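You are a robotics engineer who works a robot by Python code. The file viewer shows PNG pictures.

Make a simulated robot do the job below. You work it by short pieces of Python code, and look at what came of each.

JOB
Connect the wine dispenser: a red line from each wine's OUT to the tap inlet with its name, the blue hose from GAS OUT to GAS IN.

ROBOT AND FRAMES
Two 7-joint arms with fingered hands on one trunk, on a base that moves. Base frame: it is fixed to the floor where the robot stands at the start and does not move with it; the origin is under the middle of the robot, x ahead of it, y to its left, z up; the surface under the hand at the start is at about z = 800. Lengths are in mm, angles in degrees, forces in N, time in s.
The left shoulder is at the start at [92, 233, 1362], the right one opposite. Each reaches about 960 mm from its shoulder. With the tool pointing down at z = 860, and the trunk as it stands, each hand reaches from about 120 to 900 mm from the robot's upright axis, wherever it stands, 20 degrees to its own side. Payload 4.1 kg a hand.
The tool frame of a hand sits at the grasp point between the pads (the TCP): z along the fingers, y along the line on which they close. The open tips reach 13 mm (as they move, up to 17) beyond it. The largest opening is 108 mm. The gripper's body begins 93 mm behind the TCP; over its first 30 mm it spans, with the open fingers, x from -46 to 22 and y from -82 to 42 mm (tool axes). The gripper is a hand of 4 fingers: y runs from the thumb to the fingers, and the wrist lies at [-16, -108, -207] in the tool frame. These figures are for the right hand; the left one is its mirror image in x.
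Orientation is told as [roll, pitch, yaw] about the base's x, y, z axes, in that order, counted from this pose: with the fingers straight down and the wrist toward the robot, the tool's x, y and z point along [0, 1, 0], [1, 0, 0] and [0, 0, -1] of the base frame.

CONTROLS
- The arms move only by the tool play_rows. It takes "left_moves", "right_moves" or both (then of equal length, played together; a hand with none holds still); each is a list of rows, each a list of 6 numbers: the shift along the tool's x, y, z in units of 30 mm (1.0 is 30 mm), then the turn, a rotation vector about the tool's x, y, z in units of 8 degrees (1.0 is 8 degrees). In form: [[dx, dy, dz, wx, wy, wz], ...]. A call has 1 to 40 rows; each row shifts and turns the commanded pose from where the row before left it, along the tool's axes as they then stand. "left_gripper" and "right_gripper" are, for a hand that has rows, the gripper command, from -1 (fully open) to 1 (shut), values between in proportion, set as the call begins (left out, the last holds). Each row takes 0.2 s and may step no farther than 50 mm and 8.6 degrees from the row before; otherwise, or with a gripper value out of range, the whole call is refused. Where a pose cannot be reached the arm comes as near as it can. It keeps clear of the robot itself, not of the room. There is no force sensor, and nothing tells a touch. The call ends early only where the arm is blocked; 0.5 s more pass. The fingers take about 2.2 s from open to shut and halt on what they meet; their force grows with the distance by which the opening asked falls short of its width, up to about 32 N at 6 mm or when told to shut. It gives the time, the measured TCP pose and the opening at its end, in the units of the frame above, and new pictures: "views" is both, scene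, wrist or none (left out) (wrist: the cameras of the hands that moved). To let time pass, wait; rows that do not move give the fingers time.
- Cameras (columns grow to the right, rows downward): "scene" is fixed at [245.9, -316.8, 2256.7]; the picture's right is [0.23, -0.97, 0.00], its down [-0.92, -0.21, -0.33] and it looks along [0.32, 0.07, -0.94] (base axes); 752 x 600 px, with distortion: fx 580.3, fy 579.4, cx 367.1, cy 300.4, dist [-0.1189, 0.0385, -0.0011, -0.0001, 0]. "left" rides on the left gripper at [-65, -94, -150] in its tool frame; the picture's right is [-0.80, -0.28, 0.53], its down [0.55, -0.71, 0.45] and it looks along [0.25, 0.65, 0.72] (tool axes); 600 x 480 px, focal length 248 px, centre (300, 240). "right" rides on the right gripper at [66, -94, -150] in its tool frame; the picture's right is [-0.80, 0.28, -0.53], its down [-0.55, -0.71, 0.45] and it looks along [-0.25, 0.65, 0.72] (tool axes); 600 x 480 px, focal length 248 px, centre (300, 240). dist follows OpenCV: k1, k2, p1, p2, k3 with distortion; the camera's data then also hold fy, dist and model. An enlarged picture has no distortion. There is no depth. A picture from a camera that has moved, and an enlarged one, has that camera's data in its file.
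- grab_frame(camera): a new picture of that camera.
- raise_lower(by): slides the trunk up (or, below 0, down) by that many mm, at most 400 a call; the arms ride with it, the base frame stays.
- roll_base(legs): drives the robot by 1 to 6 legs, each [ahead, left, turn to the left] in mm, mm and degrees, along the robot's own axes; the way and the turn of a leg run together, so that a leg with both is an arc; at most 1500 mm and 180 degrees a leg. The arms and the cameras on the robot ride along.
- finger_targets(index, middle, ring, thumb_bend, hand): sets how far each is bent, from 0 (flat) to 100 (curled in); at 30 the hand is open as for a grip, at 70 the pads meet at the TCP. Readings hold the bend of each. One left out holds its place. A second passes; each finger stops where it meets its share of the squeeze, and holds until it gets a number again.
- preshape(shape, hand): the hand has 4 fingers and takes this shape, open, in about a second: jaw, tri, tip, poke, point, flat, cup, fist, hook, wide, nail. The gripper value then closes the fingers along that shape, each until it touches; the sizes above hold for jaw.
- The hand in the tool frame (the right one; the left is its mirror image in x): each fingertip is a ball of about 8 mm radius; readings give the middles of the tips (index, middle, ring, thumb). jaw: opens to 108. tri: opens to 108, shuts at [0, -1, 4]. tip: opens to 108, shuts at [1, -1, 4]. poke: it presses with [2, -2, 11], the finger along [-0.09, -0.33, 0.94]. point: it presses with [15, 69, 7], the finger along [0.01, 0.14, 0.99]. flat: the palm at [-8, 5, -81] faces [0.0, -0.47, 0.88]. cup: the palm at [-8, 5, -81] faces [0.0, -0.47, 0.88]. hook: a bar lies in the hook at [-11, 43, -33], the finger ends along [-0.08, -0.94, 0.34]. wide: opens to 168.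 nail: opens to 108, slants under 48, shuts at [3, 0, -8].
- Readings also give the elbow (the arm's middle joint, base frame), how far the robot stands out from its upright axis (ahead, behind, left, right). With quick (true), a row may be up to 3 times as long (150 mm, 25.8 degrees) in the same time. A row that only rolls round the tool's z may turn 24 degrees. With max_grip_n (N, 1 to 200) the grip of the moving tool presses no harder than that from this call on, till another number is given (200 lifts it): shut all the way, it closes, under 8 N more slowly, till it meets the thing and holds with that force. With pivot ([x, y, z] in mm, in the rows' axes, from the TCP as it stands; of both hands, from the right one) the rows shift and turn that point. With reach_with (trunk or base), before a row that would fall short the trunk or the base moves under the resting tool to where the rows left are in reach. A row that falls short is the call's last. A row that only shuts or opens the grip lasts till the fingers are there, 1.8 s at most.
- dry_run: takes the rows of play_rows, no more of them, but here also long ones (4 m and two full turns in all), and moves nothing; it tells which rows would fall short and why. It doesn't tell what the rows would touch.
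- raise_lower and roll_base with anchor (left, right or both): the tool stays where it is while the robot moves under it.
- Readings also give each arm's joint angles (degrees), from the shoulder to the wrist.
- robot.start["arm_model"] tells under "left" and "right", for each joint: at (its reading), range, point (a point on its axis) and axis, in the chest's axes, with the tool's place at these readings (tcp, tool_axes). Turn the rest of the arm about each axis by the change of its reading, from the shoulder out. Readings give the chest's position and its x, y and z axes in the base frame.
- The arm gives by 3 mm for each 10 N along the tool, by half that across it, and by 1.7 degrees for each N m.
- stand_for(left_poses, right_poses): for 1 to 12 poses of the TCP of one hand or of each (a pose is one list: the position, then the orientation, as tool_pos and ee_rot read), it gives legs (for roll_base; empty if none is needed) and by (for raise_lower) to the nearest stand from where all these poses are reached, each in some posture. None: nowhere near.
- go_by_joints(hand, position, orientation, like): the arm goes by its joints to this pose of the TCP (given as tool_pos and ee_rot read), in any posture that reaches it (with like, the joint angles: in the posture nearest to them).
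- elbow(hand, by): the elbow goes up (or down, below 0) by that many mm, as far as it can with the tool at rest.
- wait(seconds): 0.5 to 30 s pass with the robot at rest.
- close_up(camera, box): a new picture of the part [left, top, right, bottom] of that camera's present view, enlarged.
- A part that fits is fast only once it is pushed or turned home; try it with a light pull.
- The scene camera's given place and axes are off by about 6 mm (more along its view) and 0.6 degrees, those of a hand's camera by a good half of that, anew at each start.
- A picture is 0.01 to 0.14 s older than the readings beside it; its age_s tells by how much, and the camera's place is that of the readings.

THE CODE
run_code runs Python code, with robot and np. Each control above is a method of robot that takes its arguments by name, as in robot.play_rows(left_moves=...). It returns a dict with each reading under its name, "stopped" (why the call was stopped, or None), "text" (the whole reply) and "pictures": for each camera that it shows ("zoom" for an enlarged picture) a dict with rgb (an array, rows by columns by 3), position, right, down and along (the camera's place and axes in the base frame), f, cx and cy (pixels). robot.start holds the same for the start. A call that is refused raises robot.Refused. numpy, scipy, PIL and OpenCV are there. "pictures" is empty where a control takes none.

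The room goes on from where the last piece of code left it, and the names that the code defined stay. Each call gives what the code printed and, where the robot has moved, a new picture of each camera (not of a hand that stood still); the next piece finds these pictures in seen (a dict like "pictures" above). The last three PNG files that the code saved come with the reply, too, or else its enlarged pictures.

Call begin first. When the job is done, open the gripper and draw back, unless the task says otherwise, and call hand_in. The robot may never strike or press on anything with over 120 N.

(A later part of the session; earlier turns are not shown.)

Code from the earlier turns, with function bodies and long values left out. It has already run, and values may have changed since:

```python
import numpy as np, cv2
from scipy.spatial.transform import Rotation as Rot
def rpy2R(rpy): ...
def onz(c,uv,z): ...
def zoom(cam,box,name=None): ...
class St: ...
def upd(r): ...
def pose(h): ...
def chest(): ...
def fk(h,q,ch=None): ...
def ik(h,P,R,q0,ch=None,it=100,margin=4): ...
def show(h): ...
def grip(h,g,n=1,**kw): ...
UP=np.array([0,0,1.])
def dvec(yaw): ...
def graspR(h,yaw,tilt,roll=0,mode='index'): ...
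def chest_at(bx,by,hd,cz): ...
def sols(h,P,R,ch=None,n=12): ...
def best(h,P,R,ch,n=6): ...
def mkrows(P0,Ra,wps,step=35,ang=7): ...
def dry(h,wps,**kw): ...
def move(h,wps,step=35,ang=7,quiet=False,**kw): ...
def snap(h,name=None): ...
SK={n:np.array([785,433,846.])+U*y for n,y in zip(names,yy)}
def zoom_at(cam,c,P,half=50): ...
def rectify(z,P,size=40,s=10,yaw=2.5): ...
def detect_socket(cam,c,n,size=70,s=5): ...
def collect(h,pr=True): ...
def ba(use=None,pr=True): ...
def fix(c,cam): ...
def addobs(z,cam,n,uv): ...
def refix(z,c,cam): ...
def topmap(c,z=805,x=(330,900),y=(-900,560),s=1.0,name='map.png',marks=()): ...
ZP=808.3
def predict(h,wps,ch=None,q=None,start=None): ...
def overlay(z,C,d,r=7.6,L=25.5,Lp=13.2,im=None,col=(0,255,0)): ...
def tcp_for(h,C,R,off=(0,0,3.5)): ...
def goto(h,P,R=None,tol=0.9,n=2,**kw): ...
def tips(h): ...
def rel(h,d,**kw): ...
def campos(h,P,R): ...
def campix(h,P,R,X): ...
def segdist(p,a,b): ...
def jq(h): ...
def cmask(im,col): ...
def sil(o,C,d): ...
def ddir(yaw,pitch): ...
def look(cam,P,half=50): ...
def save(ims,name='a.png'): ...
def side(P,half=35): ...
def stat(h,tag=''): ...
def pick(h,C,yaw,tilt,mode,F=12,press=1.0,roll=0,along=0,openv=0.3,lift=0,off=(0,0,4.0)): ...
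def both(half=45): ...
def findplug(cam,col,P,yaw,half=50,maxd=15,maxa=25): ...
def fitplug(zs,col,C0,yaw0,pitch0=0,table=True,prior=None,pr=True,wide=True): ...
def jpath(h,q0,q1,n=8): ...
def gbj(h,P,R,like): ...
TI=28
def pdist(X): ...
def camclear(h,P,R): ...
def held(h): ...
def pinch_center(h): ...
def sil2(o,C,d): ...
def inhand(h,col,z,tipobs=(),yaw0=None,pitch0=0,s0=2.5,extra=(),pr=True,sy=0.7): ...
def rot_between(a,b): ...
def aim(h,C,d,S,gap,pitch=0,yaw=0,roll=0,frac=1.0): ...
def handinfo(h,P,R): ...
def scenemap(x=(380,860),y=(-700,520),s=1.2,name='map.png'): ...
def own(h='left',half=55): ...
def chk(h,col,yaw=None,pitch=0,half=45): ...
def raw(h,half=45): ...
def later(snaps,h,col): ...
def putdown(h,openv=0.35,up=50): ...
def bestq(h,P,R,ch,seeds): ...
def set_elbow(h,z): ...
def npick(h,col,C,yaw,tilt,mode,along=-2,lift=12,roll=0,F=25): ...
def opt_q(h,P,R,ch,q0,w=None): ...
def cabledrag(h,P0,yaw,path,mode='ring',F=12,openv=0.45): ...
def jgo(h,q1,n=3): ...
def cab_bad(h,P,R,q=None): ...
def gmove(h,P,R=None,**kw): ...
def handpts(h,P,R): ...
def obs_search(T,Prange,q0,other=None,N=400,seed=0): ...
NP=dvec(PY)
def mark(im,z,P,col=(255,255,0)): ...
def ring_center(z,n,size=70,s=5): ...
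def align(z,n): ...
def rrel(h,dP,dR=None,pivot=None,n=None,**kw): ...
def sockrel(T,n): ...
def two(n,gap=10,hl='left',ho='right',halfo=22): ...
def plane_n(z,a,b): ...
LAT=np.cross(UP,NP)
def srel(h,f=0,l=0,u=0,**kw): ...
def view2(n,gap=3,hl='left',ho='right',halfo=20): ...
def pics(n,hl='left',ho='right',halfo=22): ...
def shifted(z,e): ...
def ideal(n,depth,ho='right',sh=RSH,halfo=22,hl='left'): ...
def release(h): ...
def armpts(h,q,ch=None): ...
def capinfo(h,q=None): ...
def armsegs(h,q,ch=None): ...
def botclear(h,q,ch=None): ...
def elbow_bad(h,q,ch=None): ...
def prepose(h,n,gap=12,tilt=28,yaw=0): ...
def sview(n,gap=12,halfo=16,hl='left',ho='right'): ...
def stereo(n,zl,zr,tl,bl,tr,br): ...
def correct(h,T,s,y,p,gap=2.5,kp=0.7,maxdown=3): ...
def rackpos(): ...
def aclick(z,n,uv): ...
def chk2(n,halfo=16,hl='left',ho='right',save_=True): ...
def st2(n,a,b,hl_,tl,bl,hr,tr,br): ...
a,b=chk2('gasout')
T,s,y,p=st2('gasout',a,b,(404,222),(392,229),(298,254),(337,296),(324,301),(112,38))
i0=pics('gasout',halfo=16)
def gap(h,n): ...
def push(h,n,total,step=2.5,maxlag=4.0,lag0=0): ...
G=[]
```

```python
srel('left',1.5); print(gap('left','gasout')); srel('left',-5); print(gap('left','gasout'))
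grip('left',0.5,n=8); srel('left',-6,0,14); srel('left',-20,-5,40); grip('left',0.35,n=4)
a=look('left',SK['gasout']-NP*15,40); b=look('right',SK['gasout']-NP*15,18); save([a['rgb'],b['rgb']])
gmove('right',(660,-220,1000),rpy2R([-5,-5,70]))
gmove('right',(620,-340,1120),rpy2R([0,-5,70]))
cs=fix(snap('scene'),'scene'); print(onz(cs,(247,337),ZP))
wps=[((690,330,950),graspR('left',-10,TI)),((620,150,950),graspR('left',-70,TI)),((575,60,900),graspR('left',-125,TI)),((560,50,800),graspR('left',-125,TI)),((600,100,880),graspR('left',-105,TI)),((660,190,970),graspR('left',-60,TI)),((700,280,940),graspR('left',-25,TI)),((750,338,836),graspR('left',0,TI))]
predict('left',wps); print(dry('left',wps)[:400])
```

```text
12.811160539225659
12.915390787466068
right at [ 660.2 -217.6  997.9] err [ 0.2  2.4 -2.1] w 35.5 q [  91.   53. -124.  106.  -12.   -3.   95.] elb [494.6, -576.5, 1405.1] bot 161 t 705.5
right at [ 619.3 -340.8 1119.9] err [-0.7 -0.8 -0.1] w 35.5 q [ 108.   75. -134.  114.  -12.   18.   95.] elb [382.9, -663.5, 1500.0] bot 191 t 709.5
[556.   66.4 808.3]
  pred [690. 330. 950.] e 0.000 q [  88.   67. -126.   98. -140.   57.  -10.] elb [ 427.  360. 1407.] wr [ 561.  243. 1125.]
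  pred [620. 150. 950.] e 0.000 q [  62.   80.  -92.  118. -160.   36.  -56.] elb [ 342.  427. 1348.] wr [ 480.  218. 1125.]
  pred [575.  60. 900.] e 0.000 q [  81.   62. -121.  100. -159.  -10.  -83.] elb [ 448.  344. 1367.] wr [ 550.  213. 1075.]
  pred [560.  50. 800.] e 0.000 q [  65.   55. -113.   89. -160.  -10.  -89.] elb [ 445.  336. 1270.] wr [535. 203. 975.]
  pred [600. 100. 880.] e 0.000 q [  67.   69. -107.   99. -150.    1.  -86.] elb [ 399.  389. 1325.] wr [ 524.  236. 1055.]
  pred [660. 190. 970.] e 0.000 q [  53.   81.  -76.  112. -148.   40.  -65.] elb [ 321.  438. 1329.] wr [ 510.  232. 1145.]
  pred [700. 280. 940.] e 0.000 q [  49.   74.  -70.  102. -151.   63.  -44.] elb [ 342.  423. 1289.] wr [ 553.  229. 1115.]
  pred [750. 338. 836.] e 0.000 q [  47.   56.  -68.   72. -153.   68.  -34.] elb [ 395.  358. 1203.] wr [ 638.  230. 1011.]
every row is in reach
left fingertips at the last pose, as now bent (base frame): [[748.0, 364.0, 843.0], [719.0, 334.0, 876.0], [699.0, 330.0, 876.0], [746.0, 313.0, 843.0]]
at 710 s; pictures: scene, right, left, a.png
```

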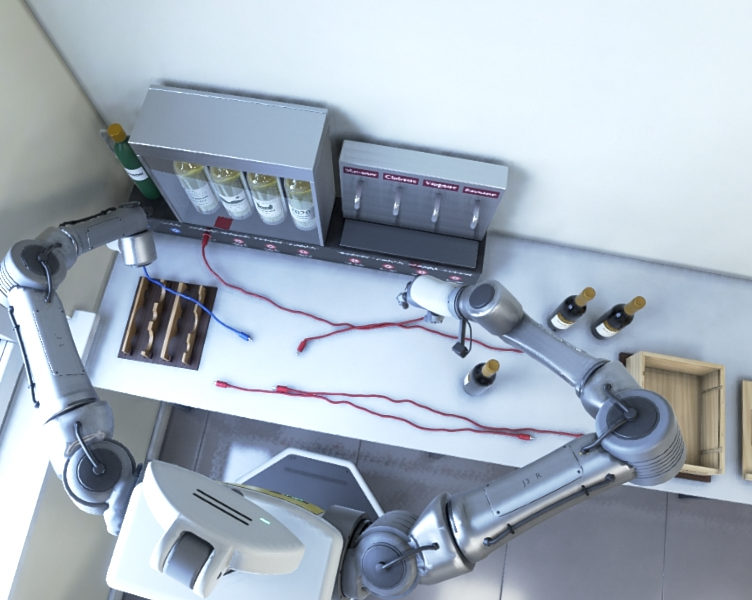

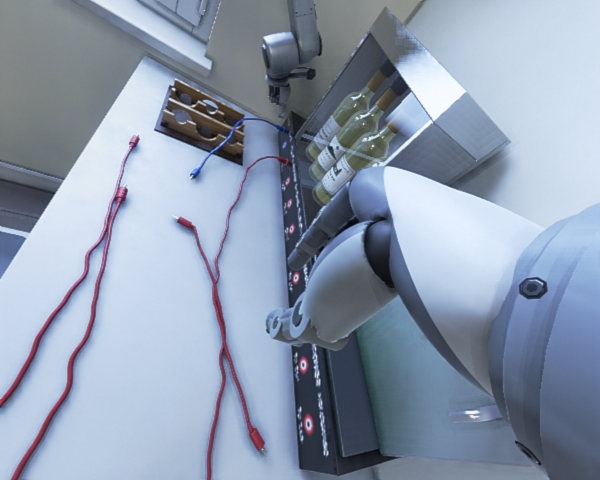

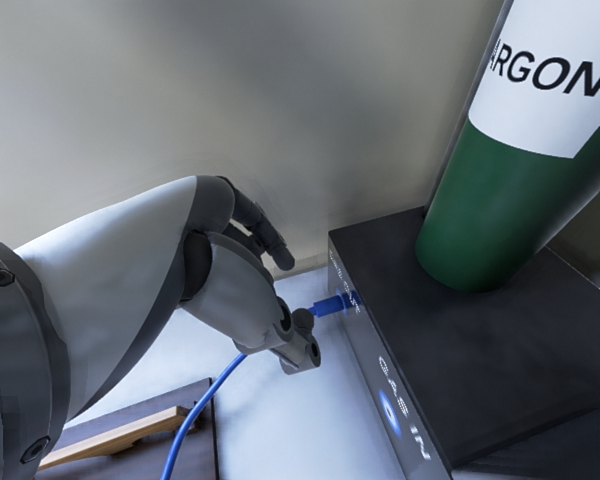

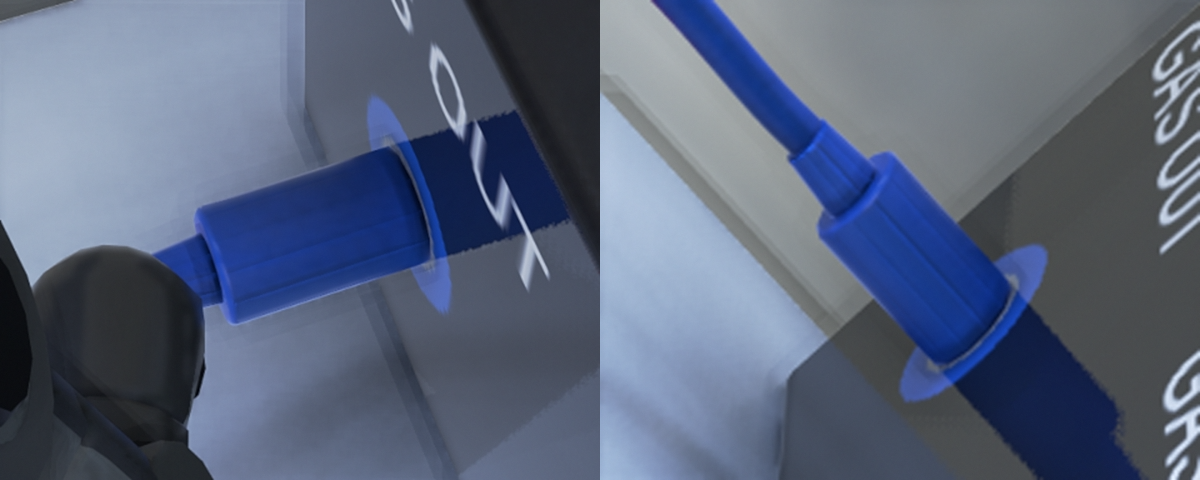

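```python
gmove('left',(690,300,960),graspR('left',0,TI))
gmove('left',(620,60,980),graspR('left',-20,TI))
gmove('left',(590,-20,960),graspR('left',-70,TI))
gmove('left',(580,-40,940),graspR('left',-105,TI))
q0=jq('left'); q1=q0.copy(); q1[4]+=180; q1[5]*=-1; q1[6]+=180
print(q0,q1); jpath('left',q0,q1,5)
```

```text
left at [690.2 299.4 959.6] err [ 0.2 -0.6 -0.4] w 34.8 q [  89.   63. -124.   99. -131.   66.   -5.] elb [446.7, 332.5, 1407.1] bot 706 t 713.0
left at [619.9  62.1 980.7] err [-0.1  2.1  0.7] w 34.9 q [  93.   44. -116.  120. -134.   85.    7.] elb [516.2, 226.9, 1400.6] bot 499 t 717.9
left at [591.3 -19.6 959.8] err [ 1.3  0.4 -0.2] w 34.9 q [  88.   52. -114.  129. -163.   64.  -24.] elb [491.9, 278.3, 1378.1] bot 473 t 721.0
left at [581.7 -39.5 940.6] err [1.7 0.5 0.6] w 34.9 q [  76.   61. -103.  117. -158.   26.  -68.] elb [449.9, 343.2, 1341.0] bot 451 t 723.0
[  75.8   60.7 -103.1  117.2 -158.    25.9  -68.2] [  75.8   60.7 -103.1  117.2   22.   -25.9  111.8]
  tcp [578. -39. 942.] elb [ 451.  341. 1342.] wr [ 502.   97. 1117.] cam [ 491.   -2. 1105.] 451
  tcp [ 532. -118. 1021.] elb [ 451.  341. 1342.] wr [ 484.   69. 1154.] cam [ 562.    6. 1160.] 382
  tcp [ 592. -135. 1078.] elb [ 451.  341. 1342.] wr [ 503.   48. 1195.] cam [ 566.   48. 1116.] 376
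  tcp [ 645. -108. 1067.] elb [ 451.  341. 1342.] wr [ 548.   46. 1215.] cam [ 511.   10. 1130.] 409
  tcp [ 669.  -72. 1029.] elb [ 451.  341. 1342.] wr [ 593.   64. 1204.] cam [ 582.  -34. 1192.] 439
at 723 s; pictures: scene, left
```

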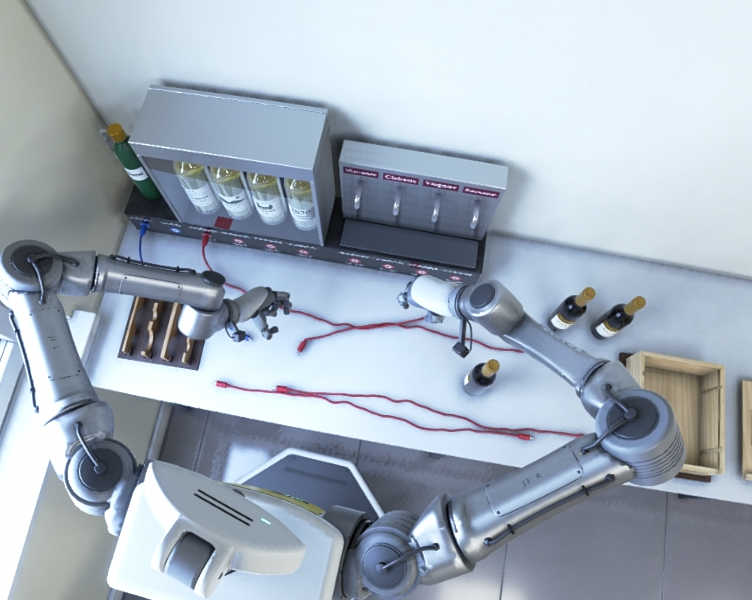

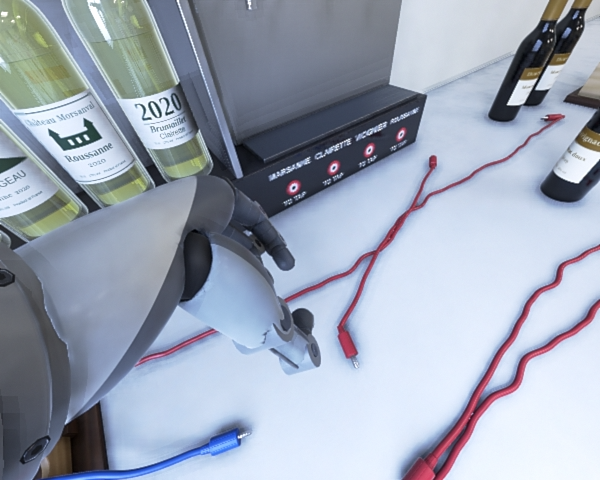

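```python
q1,e=ik('left',np.array([590,-10,960.]),graspR('left',-105,TI),[35,50,-65,125,5,-45,80]); print(q1,e); jpath('left',q0,q1,6)
assert e<3e-3
jgo('left',q1,3)
gmove('left',(570,70,885),graspR('left',-120,TI))
B2,yb2,im=findplug('left','blue',(556,66,ZP),-120)
save([im])
```

```text
[ 34.8  63.7 -67.7 126.4  27.5 -38.1  80.6] 9.513330788361434e-05
  tcp [578. -39. 942.] elb [ 451.  341. 1342.] wr [ 502.   97. 1117.] cam [ 491.   -2. 1105.] 451
  tcp [ 503. -126. 1014.] elb [ 435.  355. 1306.] wr [ 466.   72. 1134.] cam [ 525.   -6. 1158.] 376
  tcp [ 541. -151. 1098.] elb [ 414.  369. 1272.] wr [ 461.   59. 1163.] cam [ 553.   34. 1132.] 362
  tcp [ 613. -111. 1105.] elb [ 389.  381. 1242.] wr [ 480.   67. 1179.] cam [ 515.   49. 1087.] 405
  tcp [ 637.  -51. 1040.] elb [ 359.  393. 1216.] wr [ 505.   92. 1170.] cam [ 476.   29. 1098.] 455
  tcp [590. -10. 960.] elb [ 327.  404. 1195.] wr [ 514.  126. 1135.] cam [ 503.   27. 1123.] 481
[ 62.  62. -91. 120. -95.   4. -20.] [ 521.  -149.2 1076.7] [418.3, 364.1, 1283.2] None
[ 48.  63. -79. 124. -34. -17.  30.] [ 628.6  -89.2 1091.4] [374.3, 385.4, 1234.2] None
[ 35.  65. -68. 127.  28. -38.  81.] [589.9  -8.  962.2] [320.6, 406.1, 1201.1] None
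left at [568.7  71.7 885.6] err [-1.3  1.7  0.6] w 34.9 q [ 44.  72. -88. 116.  47. -10.  52.] elb [329.9, 423.5, 1255.0] bot 564 t 731.1
fit [556.1  73.7 808.3] yaw -106.5 pitch 0.0 inl 0.38
Traceback (most recent call last):
  File "code86", line 6, in <module>
    B2,yb2,im=findplug('left','blue',(556,66,ZP),-120)
              ~~~~~~~~^^^^^^^^^^^^^^^^^^^^^^^^^^^^^^^^
  File "code33", line 6, in findplug
    save([im]); raise RuntimeError('bad fit')
                ^^^^^^^^^^^^^^^^^^^^^^^^^^^^^
RuntimeError: bad fit
at 731 s; pictures: scene, left, a.png
```

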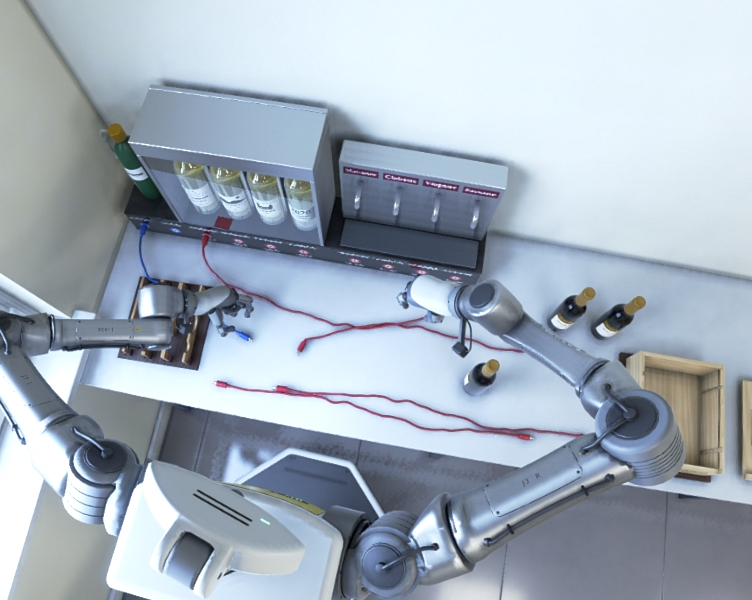

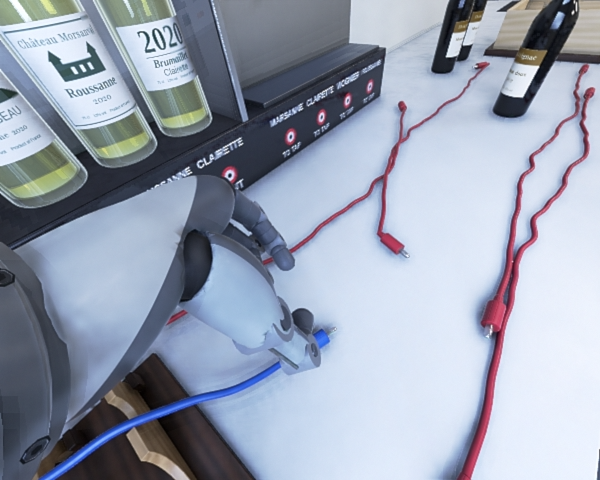

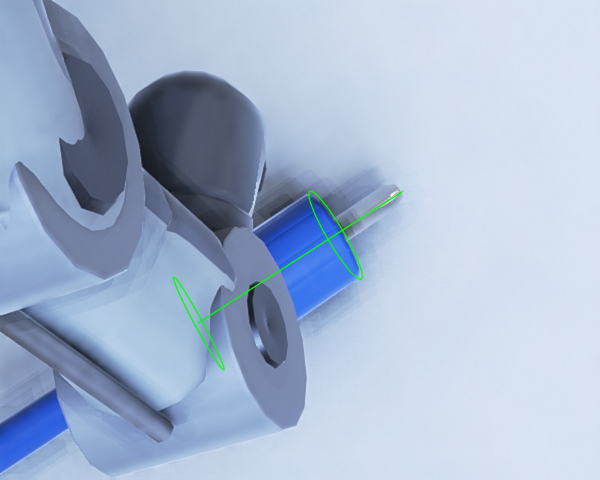

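```python
def hoverfind(h,col,C,yaw,tilt=TI,back=30,up=48,**kw):
    C=np.r_[C[:2],ZP]; gmove(h,C-dvec(yaw)*back+[0,0,up],graspR(h,yaw,tilt)); return findplug(h,col,C,yaw,**kw)
set_elbow('left',1120)
B2,yb2,im=hoverfind('left','blue',(556,73),-107)
npick('left','blue',B2,yb2,TI,'index',along=-2)
SN=[raw('left')]
for P,yaw in [((590,105,880),-100),((640,170,960),-70),((690,250,960),-35)]:
    gmove('left',P,graspR('left',yaw,TI),step=18); SN.append(raw('left')); assert held('left')>21
A=[]; C,d=later(SN,'left','blue')
save([im[::2,::2]]+A)
```

```text
elbow [237.8, 399.2, 1123.6] [ 13.  57. -38. 117.  68. -43.  19.]
left at [564.5 101.4 854.5] err [-0.3 -0.3 -1.8] w 34.9 q [  4.  55. -34. 116.  54. -39.  30.] elb [190.9, 392.4, 1098.9] bot 594 t 733.5
fit [555.2  73.7 808.3] yaw -103.7 pitch 0.0 inl 0.71
left at [556.   72.4 836.7] err [ 1.1 -0.2  0.7] w 34.9 q [  1.  48. -34. 116.  42. -41.  36.] elb [172.5, 362.0, 1063.4] bot 564 t 734.4
left at [554.5  73.  806.9] err [-0.4  0.4 -0.1] ang 0.5 w 34.9 q [  1.  46. -36. 112.  43. -38.  33.] elb [172.3, 354.4, 1055.0] t 737.1
closed t 740.2 pos [554.9  72.3 800.8] w 11.2 idx [-2.4 11.8 -7.8] mid [  9.3  -4.8 -61.5] thb [ -0.9 -13.2  -9.6] bend [72.0, 100.0, 100.0, 30.0]
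held 25.5
left at [588.9 106.3 878.3] err [-1.1  1.3 -1.7] w 9.6 q [  4.  52. -30. 117.  47. -43.  39.] elb [192.5, 379.4, 1085.5] bot 597 t 744.5
left at [640.2 169.7 958.7] err [ 0.2 -0.3 -1.3] w 9.6 q [  2.  45. -17. 123.  26. -63.  68.] elb [186.3, 356.7, 1058.5] bot 664 t 747.1
left at [689.7 249.3 960.3] err [-0.3 -0.7  0.3] w 9.5 q [  8.  33. -12. 113.   3. -78.  88.] elb [224.3, 293.0, 1014.1] bot 676 t 749.4
held 25.5 t 742.3 inhand cost 1.4 yaw -104.8 pitch -6.3 C_tool [-0.3 -0.5 -9. ] reltilt 34.9 relyaw -1.1 pinch s 1.7 tip [549.5  49.3 815.2]
held 24.9 t 744.5 inhand cost 1.6 yaw -100.5 pitch -5.3 C_tool [-1.9 -0.8 -7.1] reltilt 33.4 relyaw -0.3 pinch s -0.2 tip [583.6  82.6 883. ]
held 24.9 t 747.1 inhand cost 2.8 yaw -70.8 pitch -0.0 C_tool [-2.5 -0.7 -7.6] reltilt 27.9 relyaw -1.2 pinch s -0.7 tip [647.6 146.1 966.6]
held 24.9 t 749.4 inhand cost 3.4 yaw -35.2 pitch -1.4 C_tool [-1.5 -0.7 -7.3] reltilt 29.5 relyaw -0.2 pinch s -0.1 tip [708.8 234.9 966.8]
at 749 s; pictures: scene, left, a.png
```

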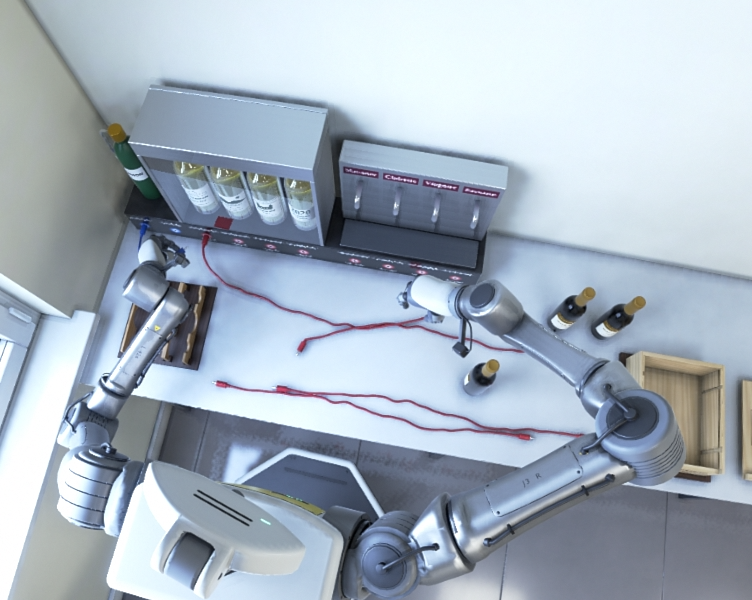

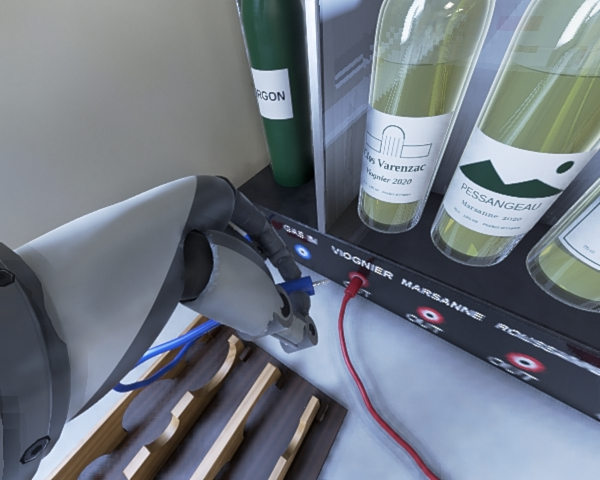

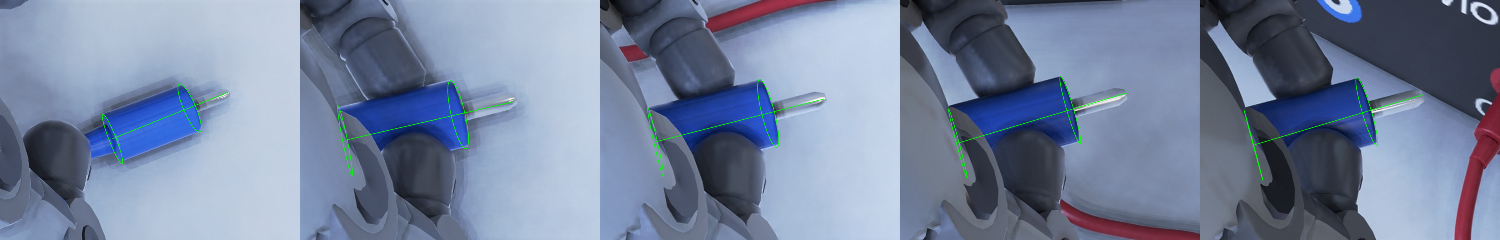

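```python
gmove('left',(715,310,915),graspR('left',-15,TI),step=18)
set_elbow('left',1060)
gmove('left',(740,335,865),graspR('left',-3,TI),step=15)
gmove('left',*prepose('left','gasin',11,29,2),step=10); print(held('left'),capinfo('left'))
gmove('right',(660,-220,1000),rpy2R([-5,-5,70]))
gmove('right',(705,-100,890),rpy2R([-10,-5,83]))
a,b=chk2('gasin',halfo=18)
```

```text
left at [713.6 309.4 915.8] err [-1.4 -0.6  0.8] w 8.9 q [ 11.  28. -10.  98.  -9. -78. 101.] elb [248.6, 259.3, 1005.9] bot 677 t 752.2
elbow [256.8, 342.9, 1063.4] [ 14.  44. -27. 100.   0. -79. 120.]
left at [739.3 333.2 863.1] err [-0.7 -1.8 -1.9] w 7.8 q [ 18.  37. -27.  84.  -4. -78. 126.] elb [288.8, 301.0, 1048.6] bot 682 t 754.9
left at [758.9 336.3 835.5] err [ 2.6 -0.3  0.5] w 7.3 q [ 22.  33. -29.  74.  -6. -76. 132.] elb [314.1, 278.6, 1045.2] bot 676 t 756.2
23.2 (array([608.1, 160.6, 933.7]), np.float64(150.5329590087947))
right at [ 659.7 -219.3  999.4] err [-0.3  0.7 -0.6] w 35.5 q [  91.   53. -124.  106.  -10.   -3.   93.] elb [489.8, -578.4, 1403.0] bot 161 t 759.6
right at [704.6 -98.2 889.2] err [-0.4  1.8 -0.8] w 35.5 q [  79.   30. -117.   78.  -10.    4.   82.] elb [530.6, -461.3, 1285.5] bot 154 t 762.9
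at 763 s; pictures: scene, right, left, a.png
```

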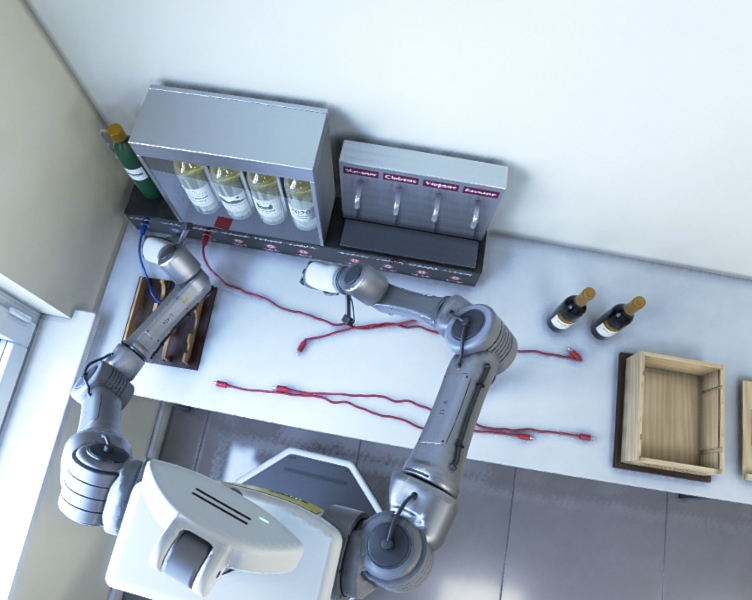

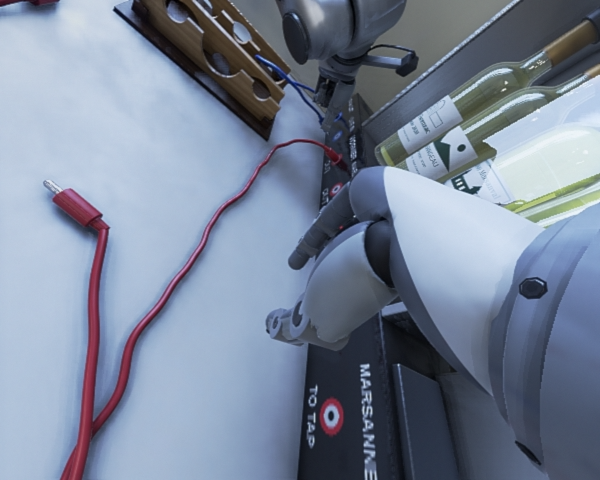

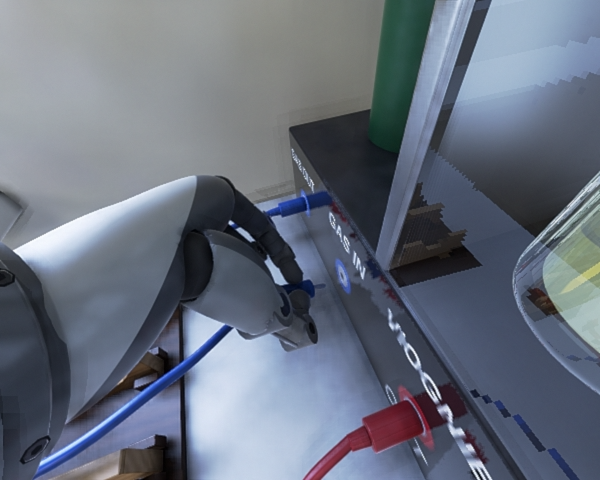

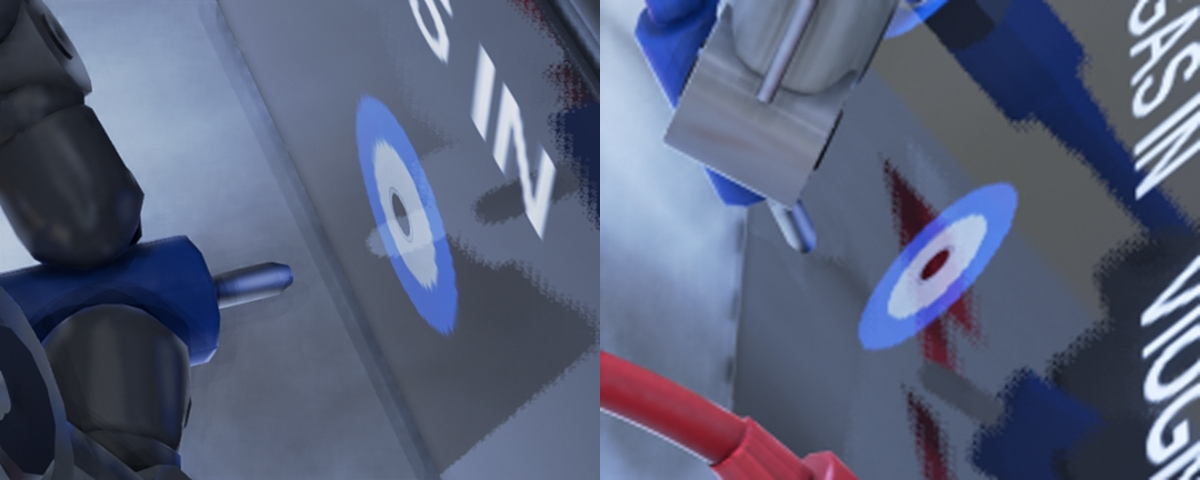

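```python
T,s,y,p=st2('gasin',a,b,(402,215),(293,276),(217,291),(335,264),(210,252),(68,22))
P,R=pose('left'); print('tip in tool',R.T@(T-P), 'tip-TCP along NP',(T-P)@NP)
dR=Rot.from_rotvec(LAT*np.radians(np.clip(p*0.8,-12,3))-UP*np.radians(np.clip(y*.7,-6,6))).as_matrix()
srel('left',s[0]-4,-s[1],-s[2],dR=dR,pivot=T); handinfo('left',*pose('left')); stat('left')
a,b=chk2('gasin',halfo=18)
```

```text
tip gap,left,up [ 11.4   3.9 -12.7] [0.1, 0.1] yaw -1.0 pitch -10.5
tip in tool [-18.2   1.1  17.6] tip-TCP along NP 24.41495893948589
  tilt 37.4 yaw 0.4 roll 0.1 {'cam': ([730.0, 239.0, 1003.0], 67), 'pip': ([758.0, 381.0, 859.0], 33), 'mcp': ([729.0, 368.0, 904.0], 63), 'wrist': ([632.0, 220.0, 999.0], 166)}
 t 764.8 pos [764.4 334.8 844.2] w 7.2 idx [-2.3 11.9 -6.5] mid [  8.9  -2.1 -63.1] thb [ -1.4 -11.6  -9.3] bend [73.0, 100.0, 100.0, 29.0]
at 765 s; pictures: scene, left, a.png
```

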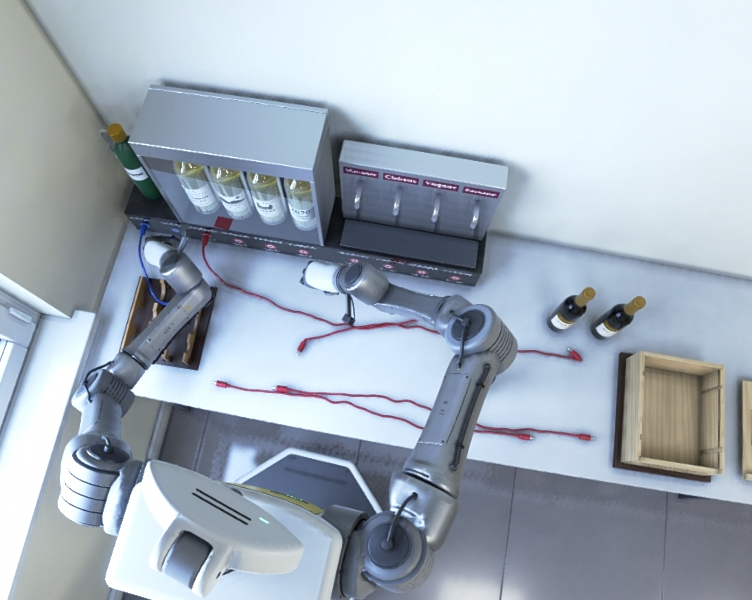

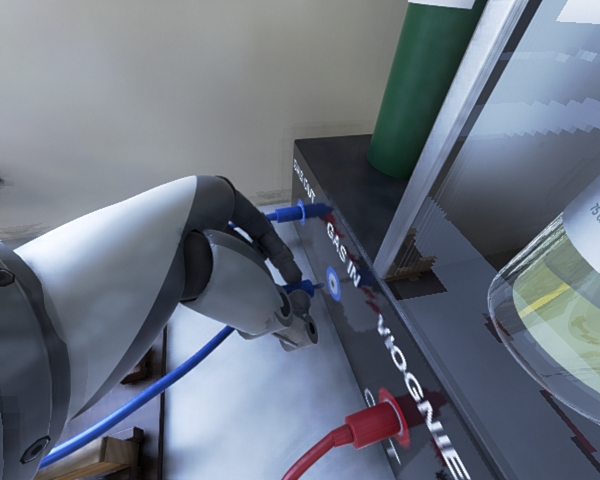

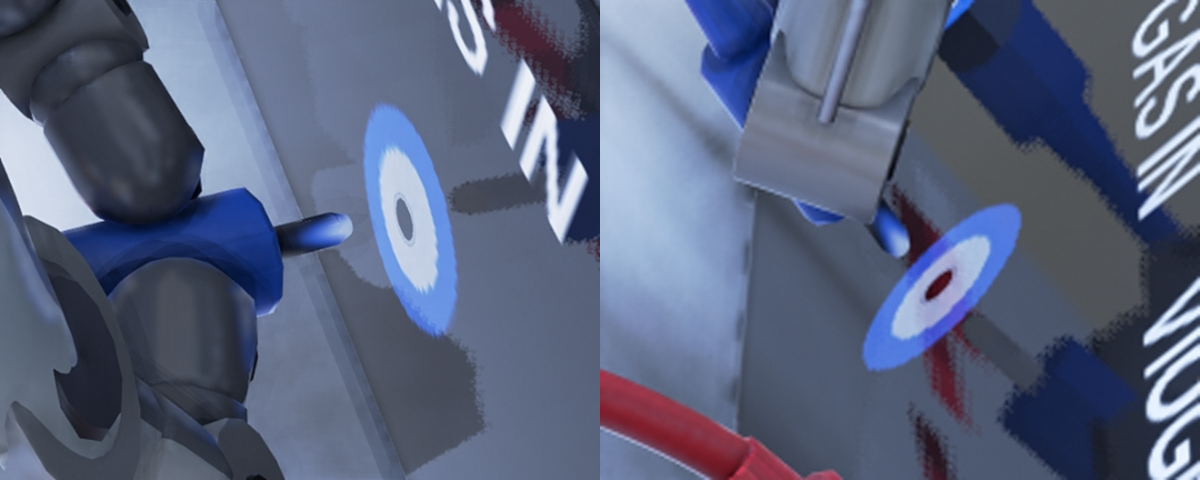

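```python
T,s,y,p=st2('gasin',a,b,(404,219),(353,225),(277,241),(338,285),(305,255),(130,45))
dR=Rot.from_rotvec(LAT*np.radians(np.clip(p*0.7,-7,3))-UP*np.radians(np.clip(y*.7,-6,6))).as_matrix()
srel('left',s[0]-1.5,-s[1],-s[2],dR=dR,pivot=T)
i0=pics('gasin',halfo=18); g0=gap('left','gasin')
srel('left',6); print(g0,sockrel(pose('left')[0],'gasin'),held('left'))
save([i0,pics('gasin',halfo=18)])
```

```text
tip gap,left,up [ 5.8  1.3 -1. ] [0.0, 0.0] yaw 1.4 pitch -3.0
25.176386793546076 [19.2 -2.6  3.1] 10.7
at 766 s; pictures: scene, left, a.png
```

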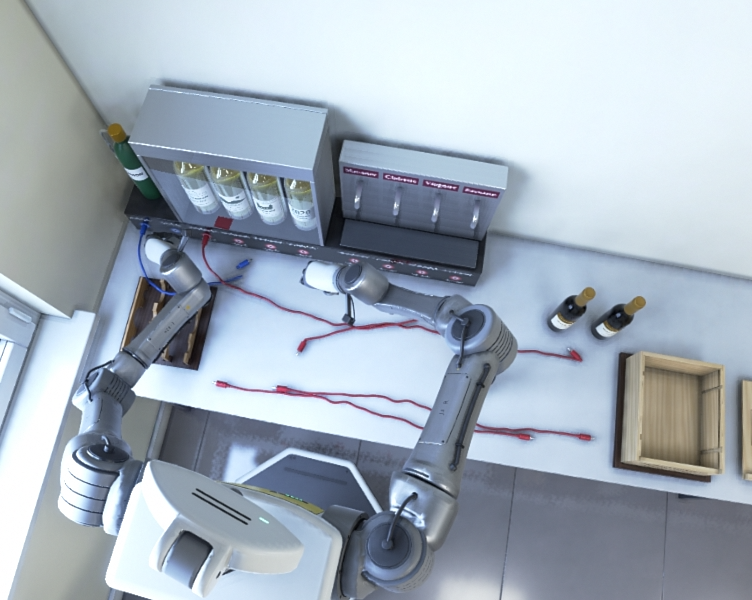

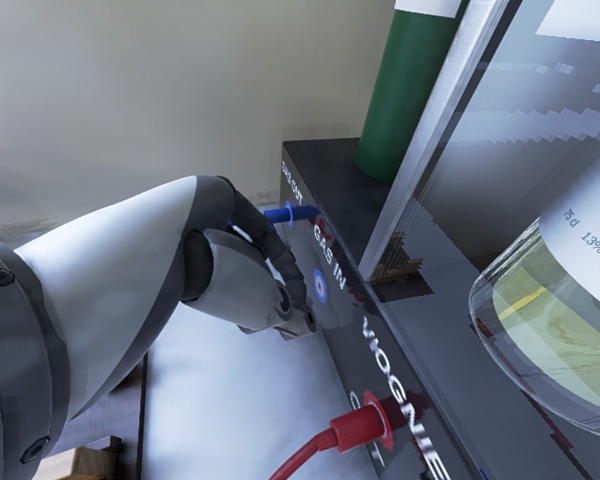

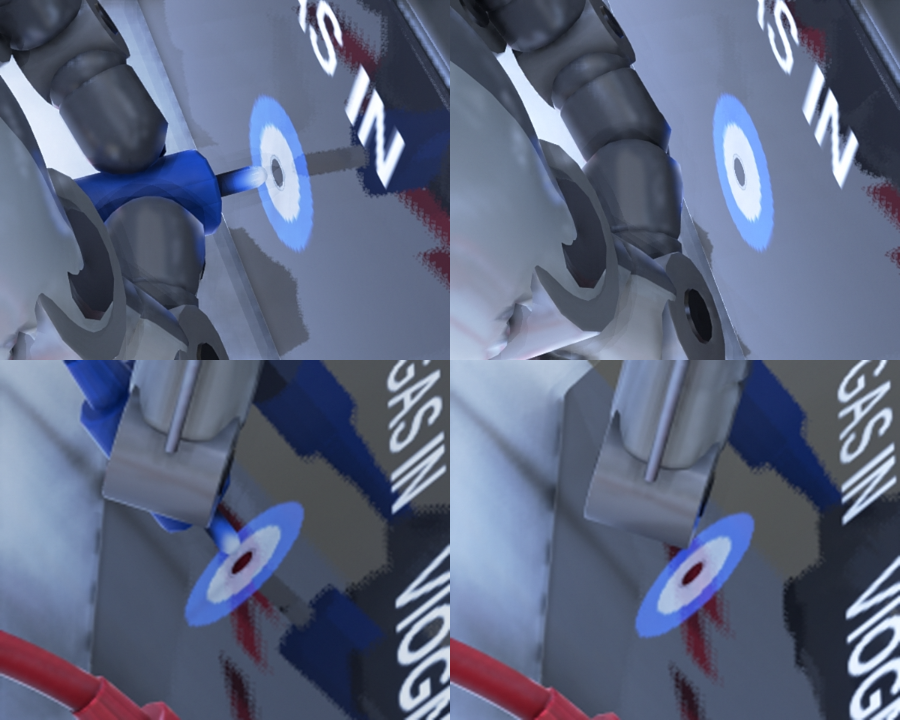

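```python
srel('left',-25,0,50); grip('left',0.35,n=6)
gmove('left',(700,200,910),graspR('left',-25,TI))
c=fix(snap('left'),'left'); topmap(c,ZP,x=(640,820),y=(60,300),s=3.2);
```

```text
left at [699.8 197.9 907.9] err [-0.2 -2.1 -2.1] w 35.3 q [ 14.  40. -35. 108.  -3. -83. 118.] elb [259.5, 315.5, 1044.3] bot 607 t 773.4
at 773 s; pictures: scene, left, map.png
```

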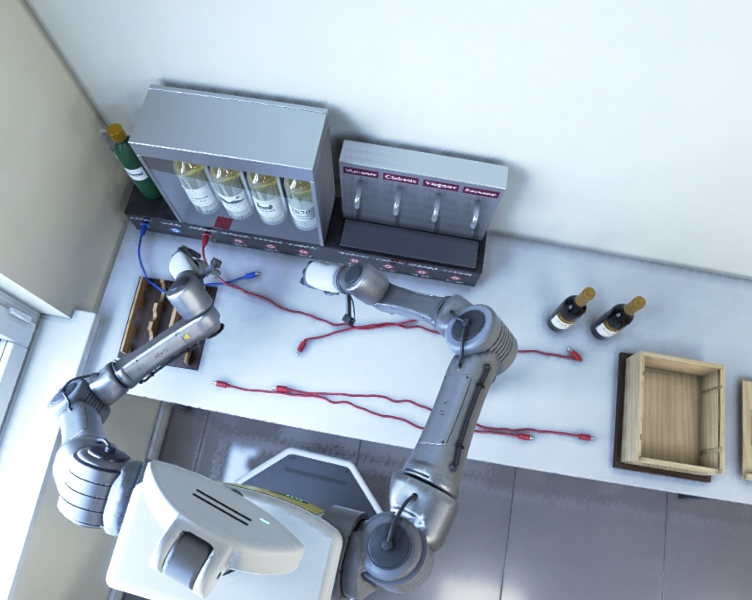

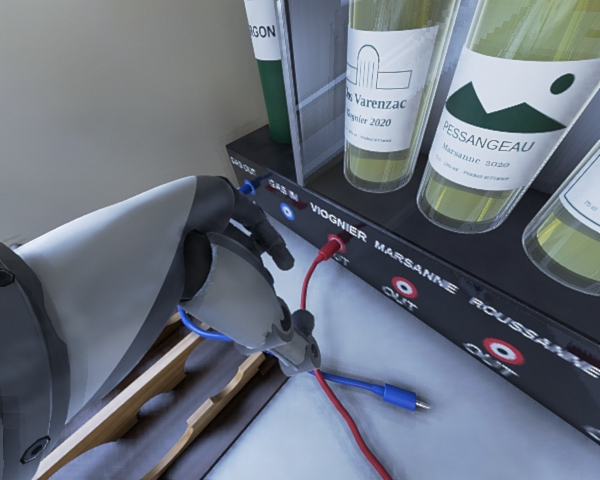

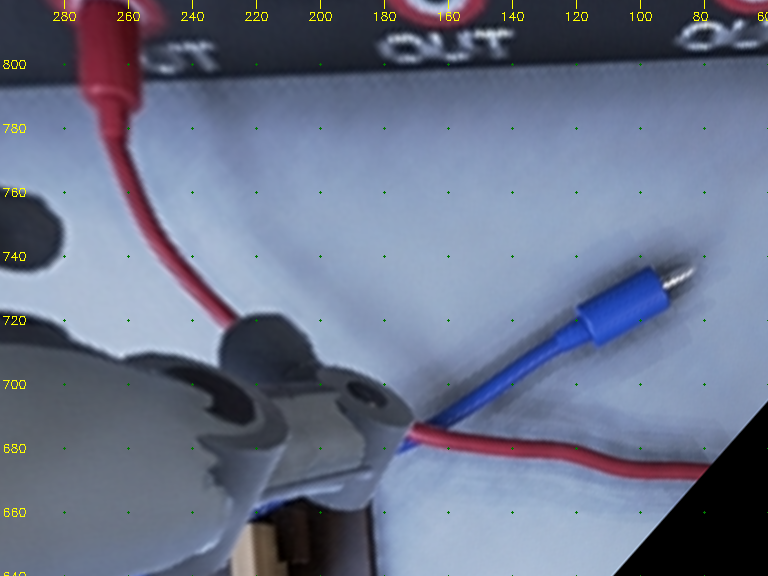

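```python
gmove('right',(660,-220,1000),rpy2R([-5,-5,70]))
gmove('left',(640,230,960),graspR('left',-70,5)); cA=fix(snap('left'),'left')
gmove('left',(520,60,1000),graspR('left',-20,20)); cB=fix(snap('left'),'left')
zS=look('scene',(660,290,840),70); zR=look('right',(660,290,840),70)
save([zS['rgb'][:480,:600] if 0 else cv2.resize(zS['rgb'],(600,480)),zR['rgb']])
```

```text
right at [ 659.8 -218.5  998.8] err [-0.2  1.5 -1.2] w 35.5 q [  90.   53. -123.  106.   -7.   -3.   90.] elb [487.3, -577.9, 1397.5] bot 160 t 776.7
left at [642.4 231.8 959.4] err [ 2.4  1.8 -0.6] w 35.3 q [ 17.  66. -40. 122.  24. -69.  80.] elb [249.6, 427.6, 1176.6] bot 664 t 779.7
Traceback (most recent call last):
  File "code92", line 4, in <module>
    gmove('left',(520,60,1000),graspR('left',-20,20)); cB=fix(snap('left'),'left')
    ~~~~~^^^^^^^^^^^^^^^^^^^^^^^^^^^^^^^^^^^^^^^^^^^^
  File "code62", line 14, in gmove
    return _g(h,P,R,**kw)
  File "code41", line 17, in gmove
    raise RuntimeError('GUARD %s seg %d/%d bot %d %s elb %s e %.3f q %s'%(h,i,n,bc,eb,fk(h,qn)[2][3].round(),e,qn.round()))
RuntimeError: GUARD left seg 4/4 bot 525 None elb [ 352.  365. 1152.] e 0.165 q [  36.   54.  -75.  142.   14. -114.  158.]
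at 783 s; pictures: scene, right, left
```

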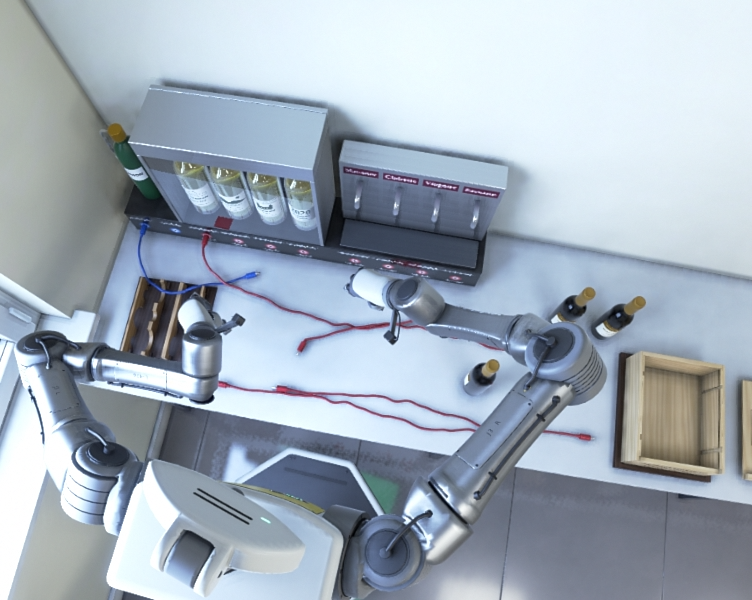

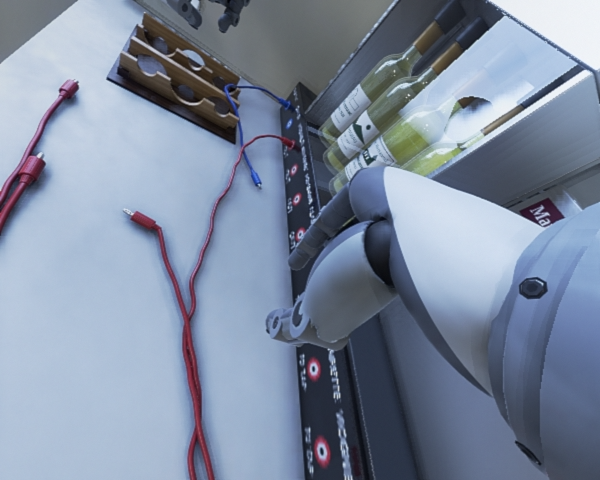

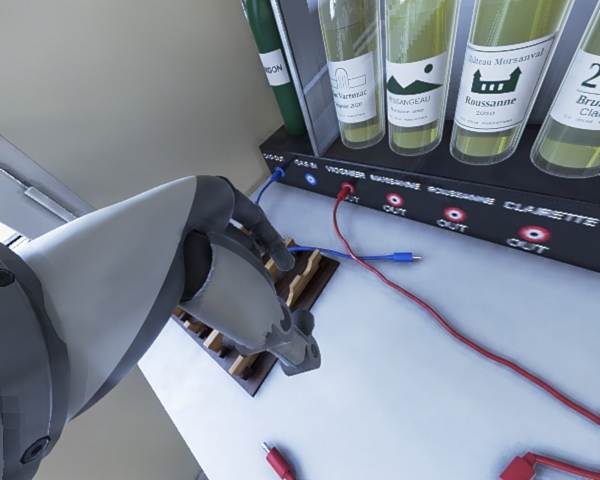

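```python
zS=look('scene',(660,290,840),66); zR=look('right',(660,290,840),55)
ims=[]
for z in(zS,zR):
    im=z['rgb'].copy(); ims.append(cv2.resize(im,(750,600)))
save(ims); print(zS['rgb'].shape,zR['rgb'].shape)
from skimage.morphology import skeletonize
```

```text
(599, 752, 3) (480, 600, 3)
Traceback (most recent call last):
  File "code93", line 7, in <module>
    from skimage.morphology import skeletonize
ModuleNotFoundError: No module named 'skimage'
at 783 s; pictures: a.png
```

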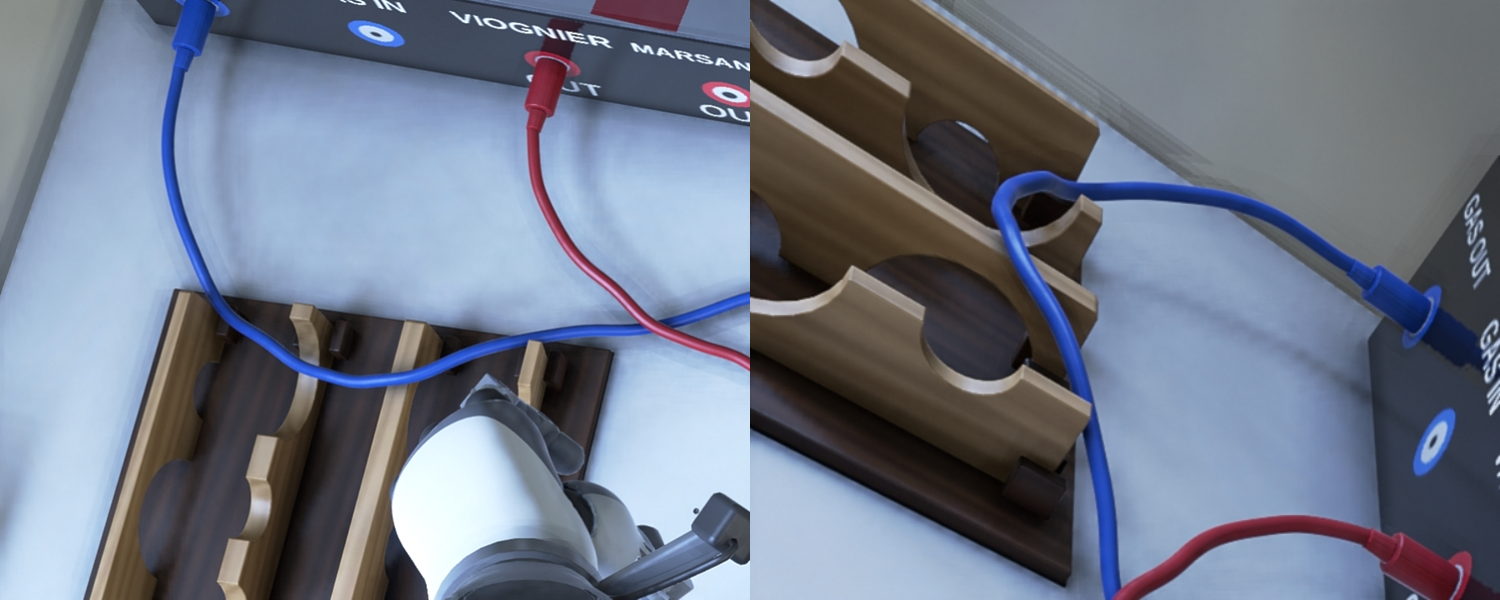

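```python
import inspect
names=['upd','pose','jq','show','stat','held','tips','grip','graspR','rpy2R','dvec','move','goto','rel','rrel','srel','gmove','set_elbow','predict','dry','ik','fk','opt_q','jpath','jgo','gbj','botclear','capinfo','handinfo','pdist','obs_search','campix','snap','fix','look','zoom','zoom_at','proj','onz','tri','topmap','scenemap','rackpos','save','overlay','mark','fitplug','findplug','hoverfind','pick','npick','putdown','raw','later','inhand','prepose','chk2','st2','stereo','correct','pics','ideal','push','gap','sockrel','release','cabledrag']
r=scenemap()
stat('left');stat('right')
```

```text
t 783.1 pos [551.1 102.2 990.7] w 35.6 idx [-0.9 26.8 -8. ] mid [  8.9  -3.7 -51.3] thb [  0.4 -26.1  -8.9] bend [64.0, 93.0, 95.0, 27.0]
 t 783.1 pos [ 663.7 -220.4  998.7] w 35.5 idx [ 0.6 26.2  5. ] mid [ -9.   -2.9 -50.4] thb [ -1.7 -26.6   3. ] bend [55.0, 93.0, 95.0, 57.0]
at 783 s; pictures: map.png
```

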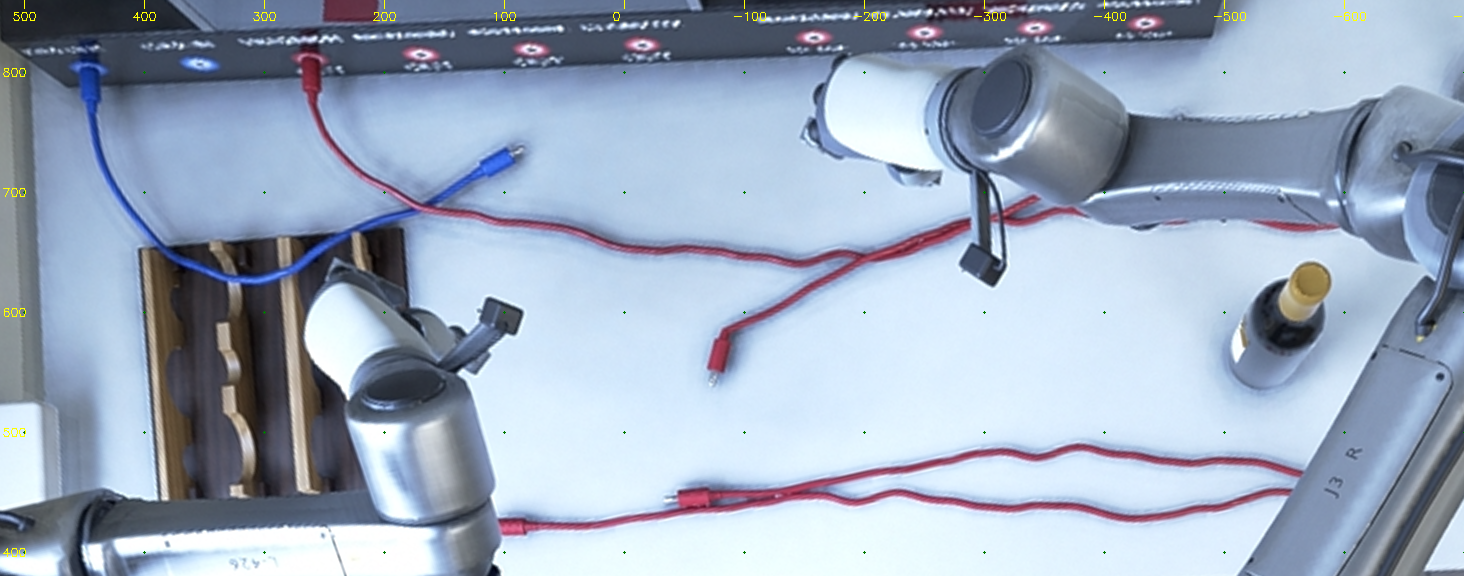

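```python
show('left');show('right')
print(graspR('left',-90,0))
```

```text
left pos [551.1, 102.2, 990.7] rot [-16.6, -1.3, 57.4] w 35.6 q [31.9, 55.2, -68.3, 142.5, 10.7, -115.0, 140.7] stopped None
right pos [663.7, -220.4, 998.7] rot [-4.6, -5.1, 69.9] w 35.5 q [90.5, 53.0, -123.2, 106.3, -6.8, -2.9, 90.3] stopped None
[[-0.  1.  0.]
 [ 1.  0.  0.]
 [ 0.  0. -1.]]
at 783 s; pictures: none, as the robot has not moved
```

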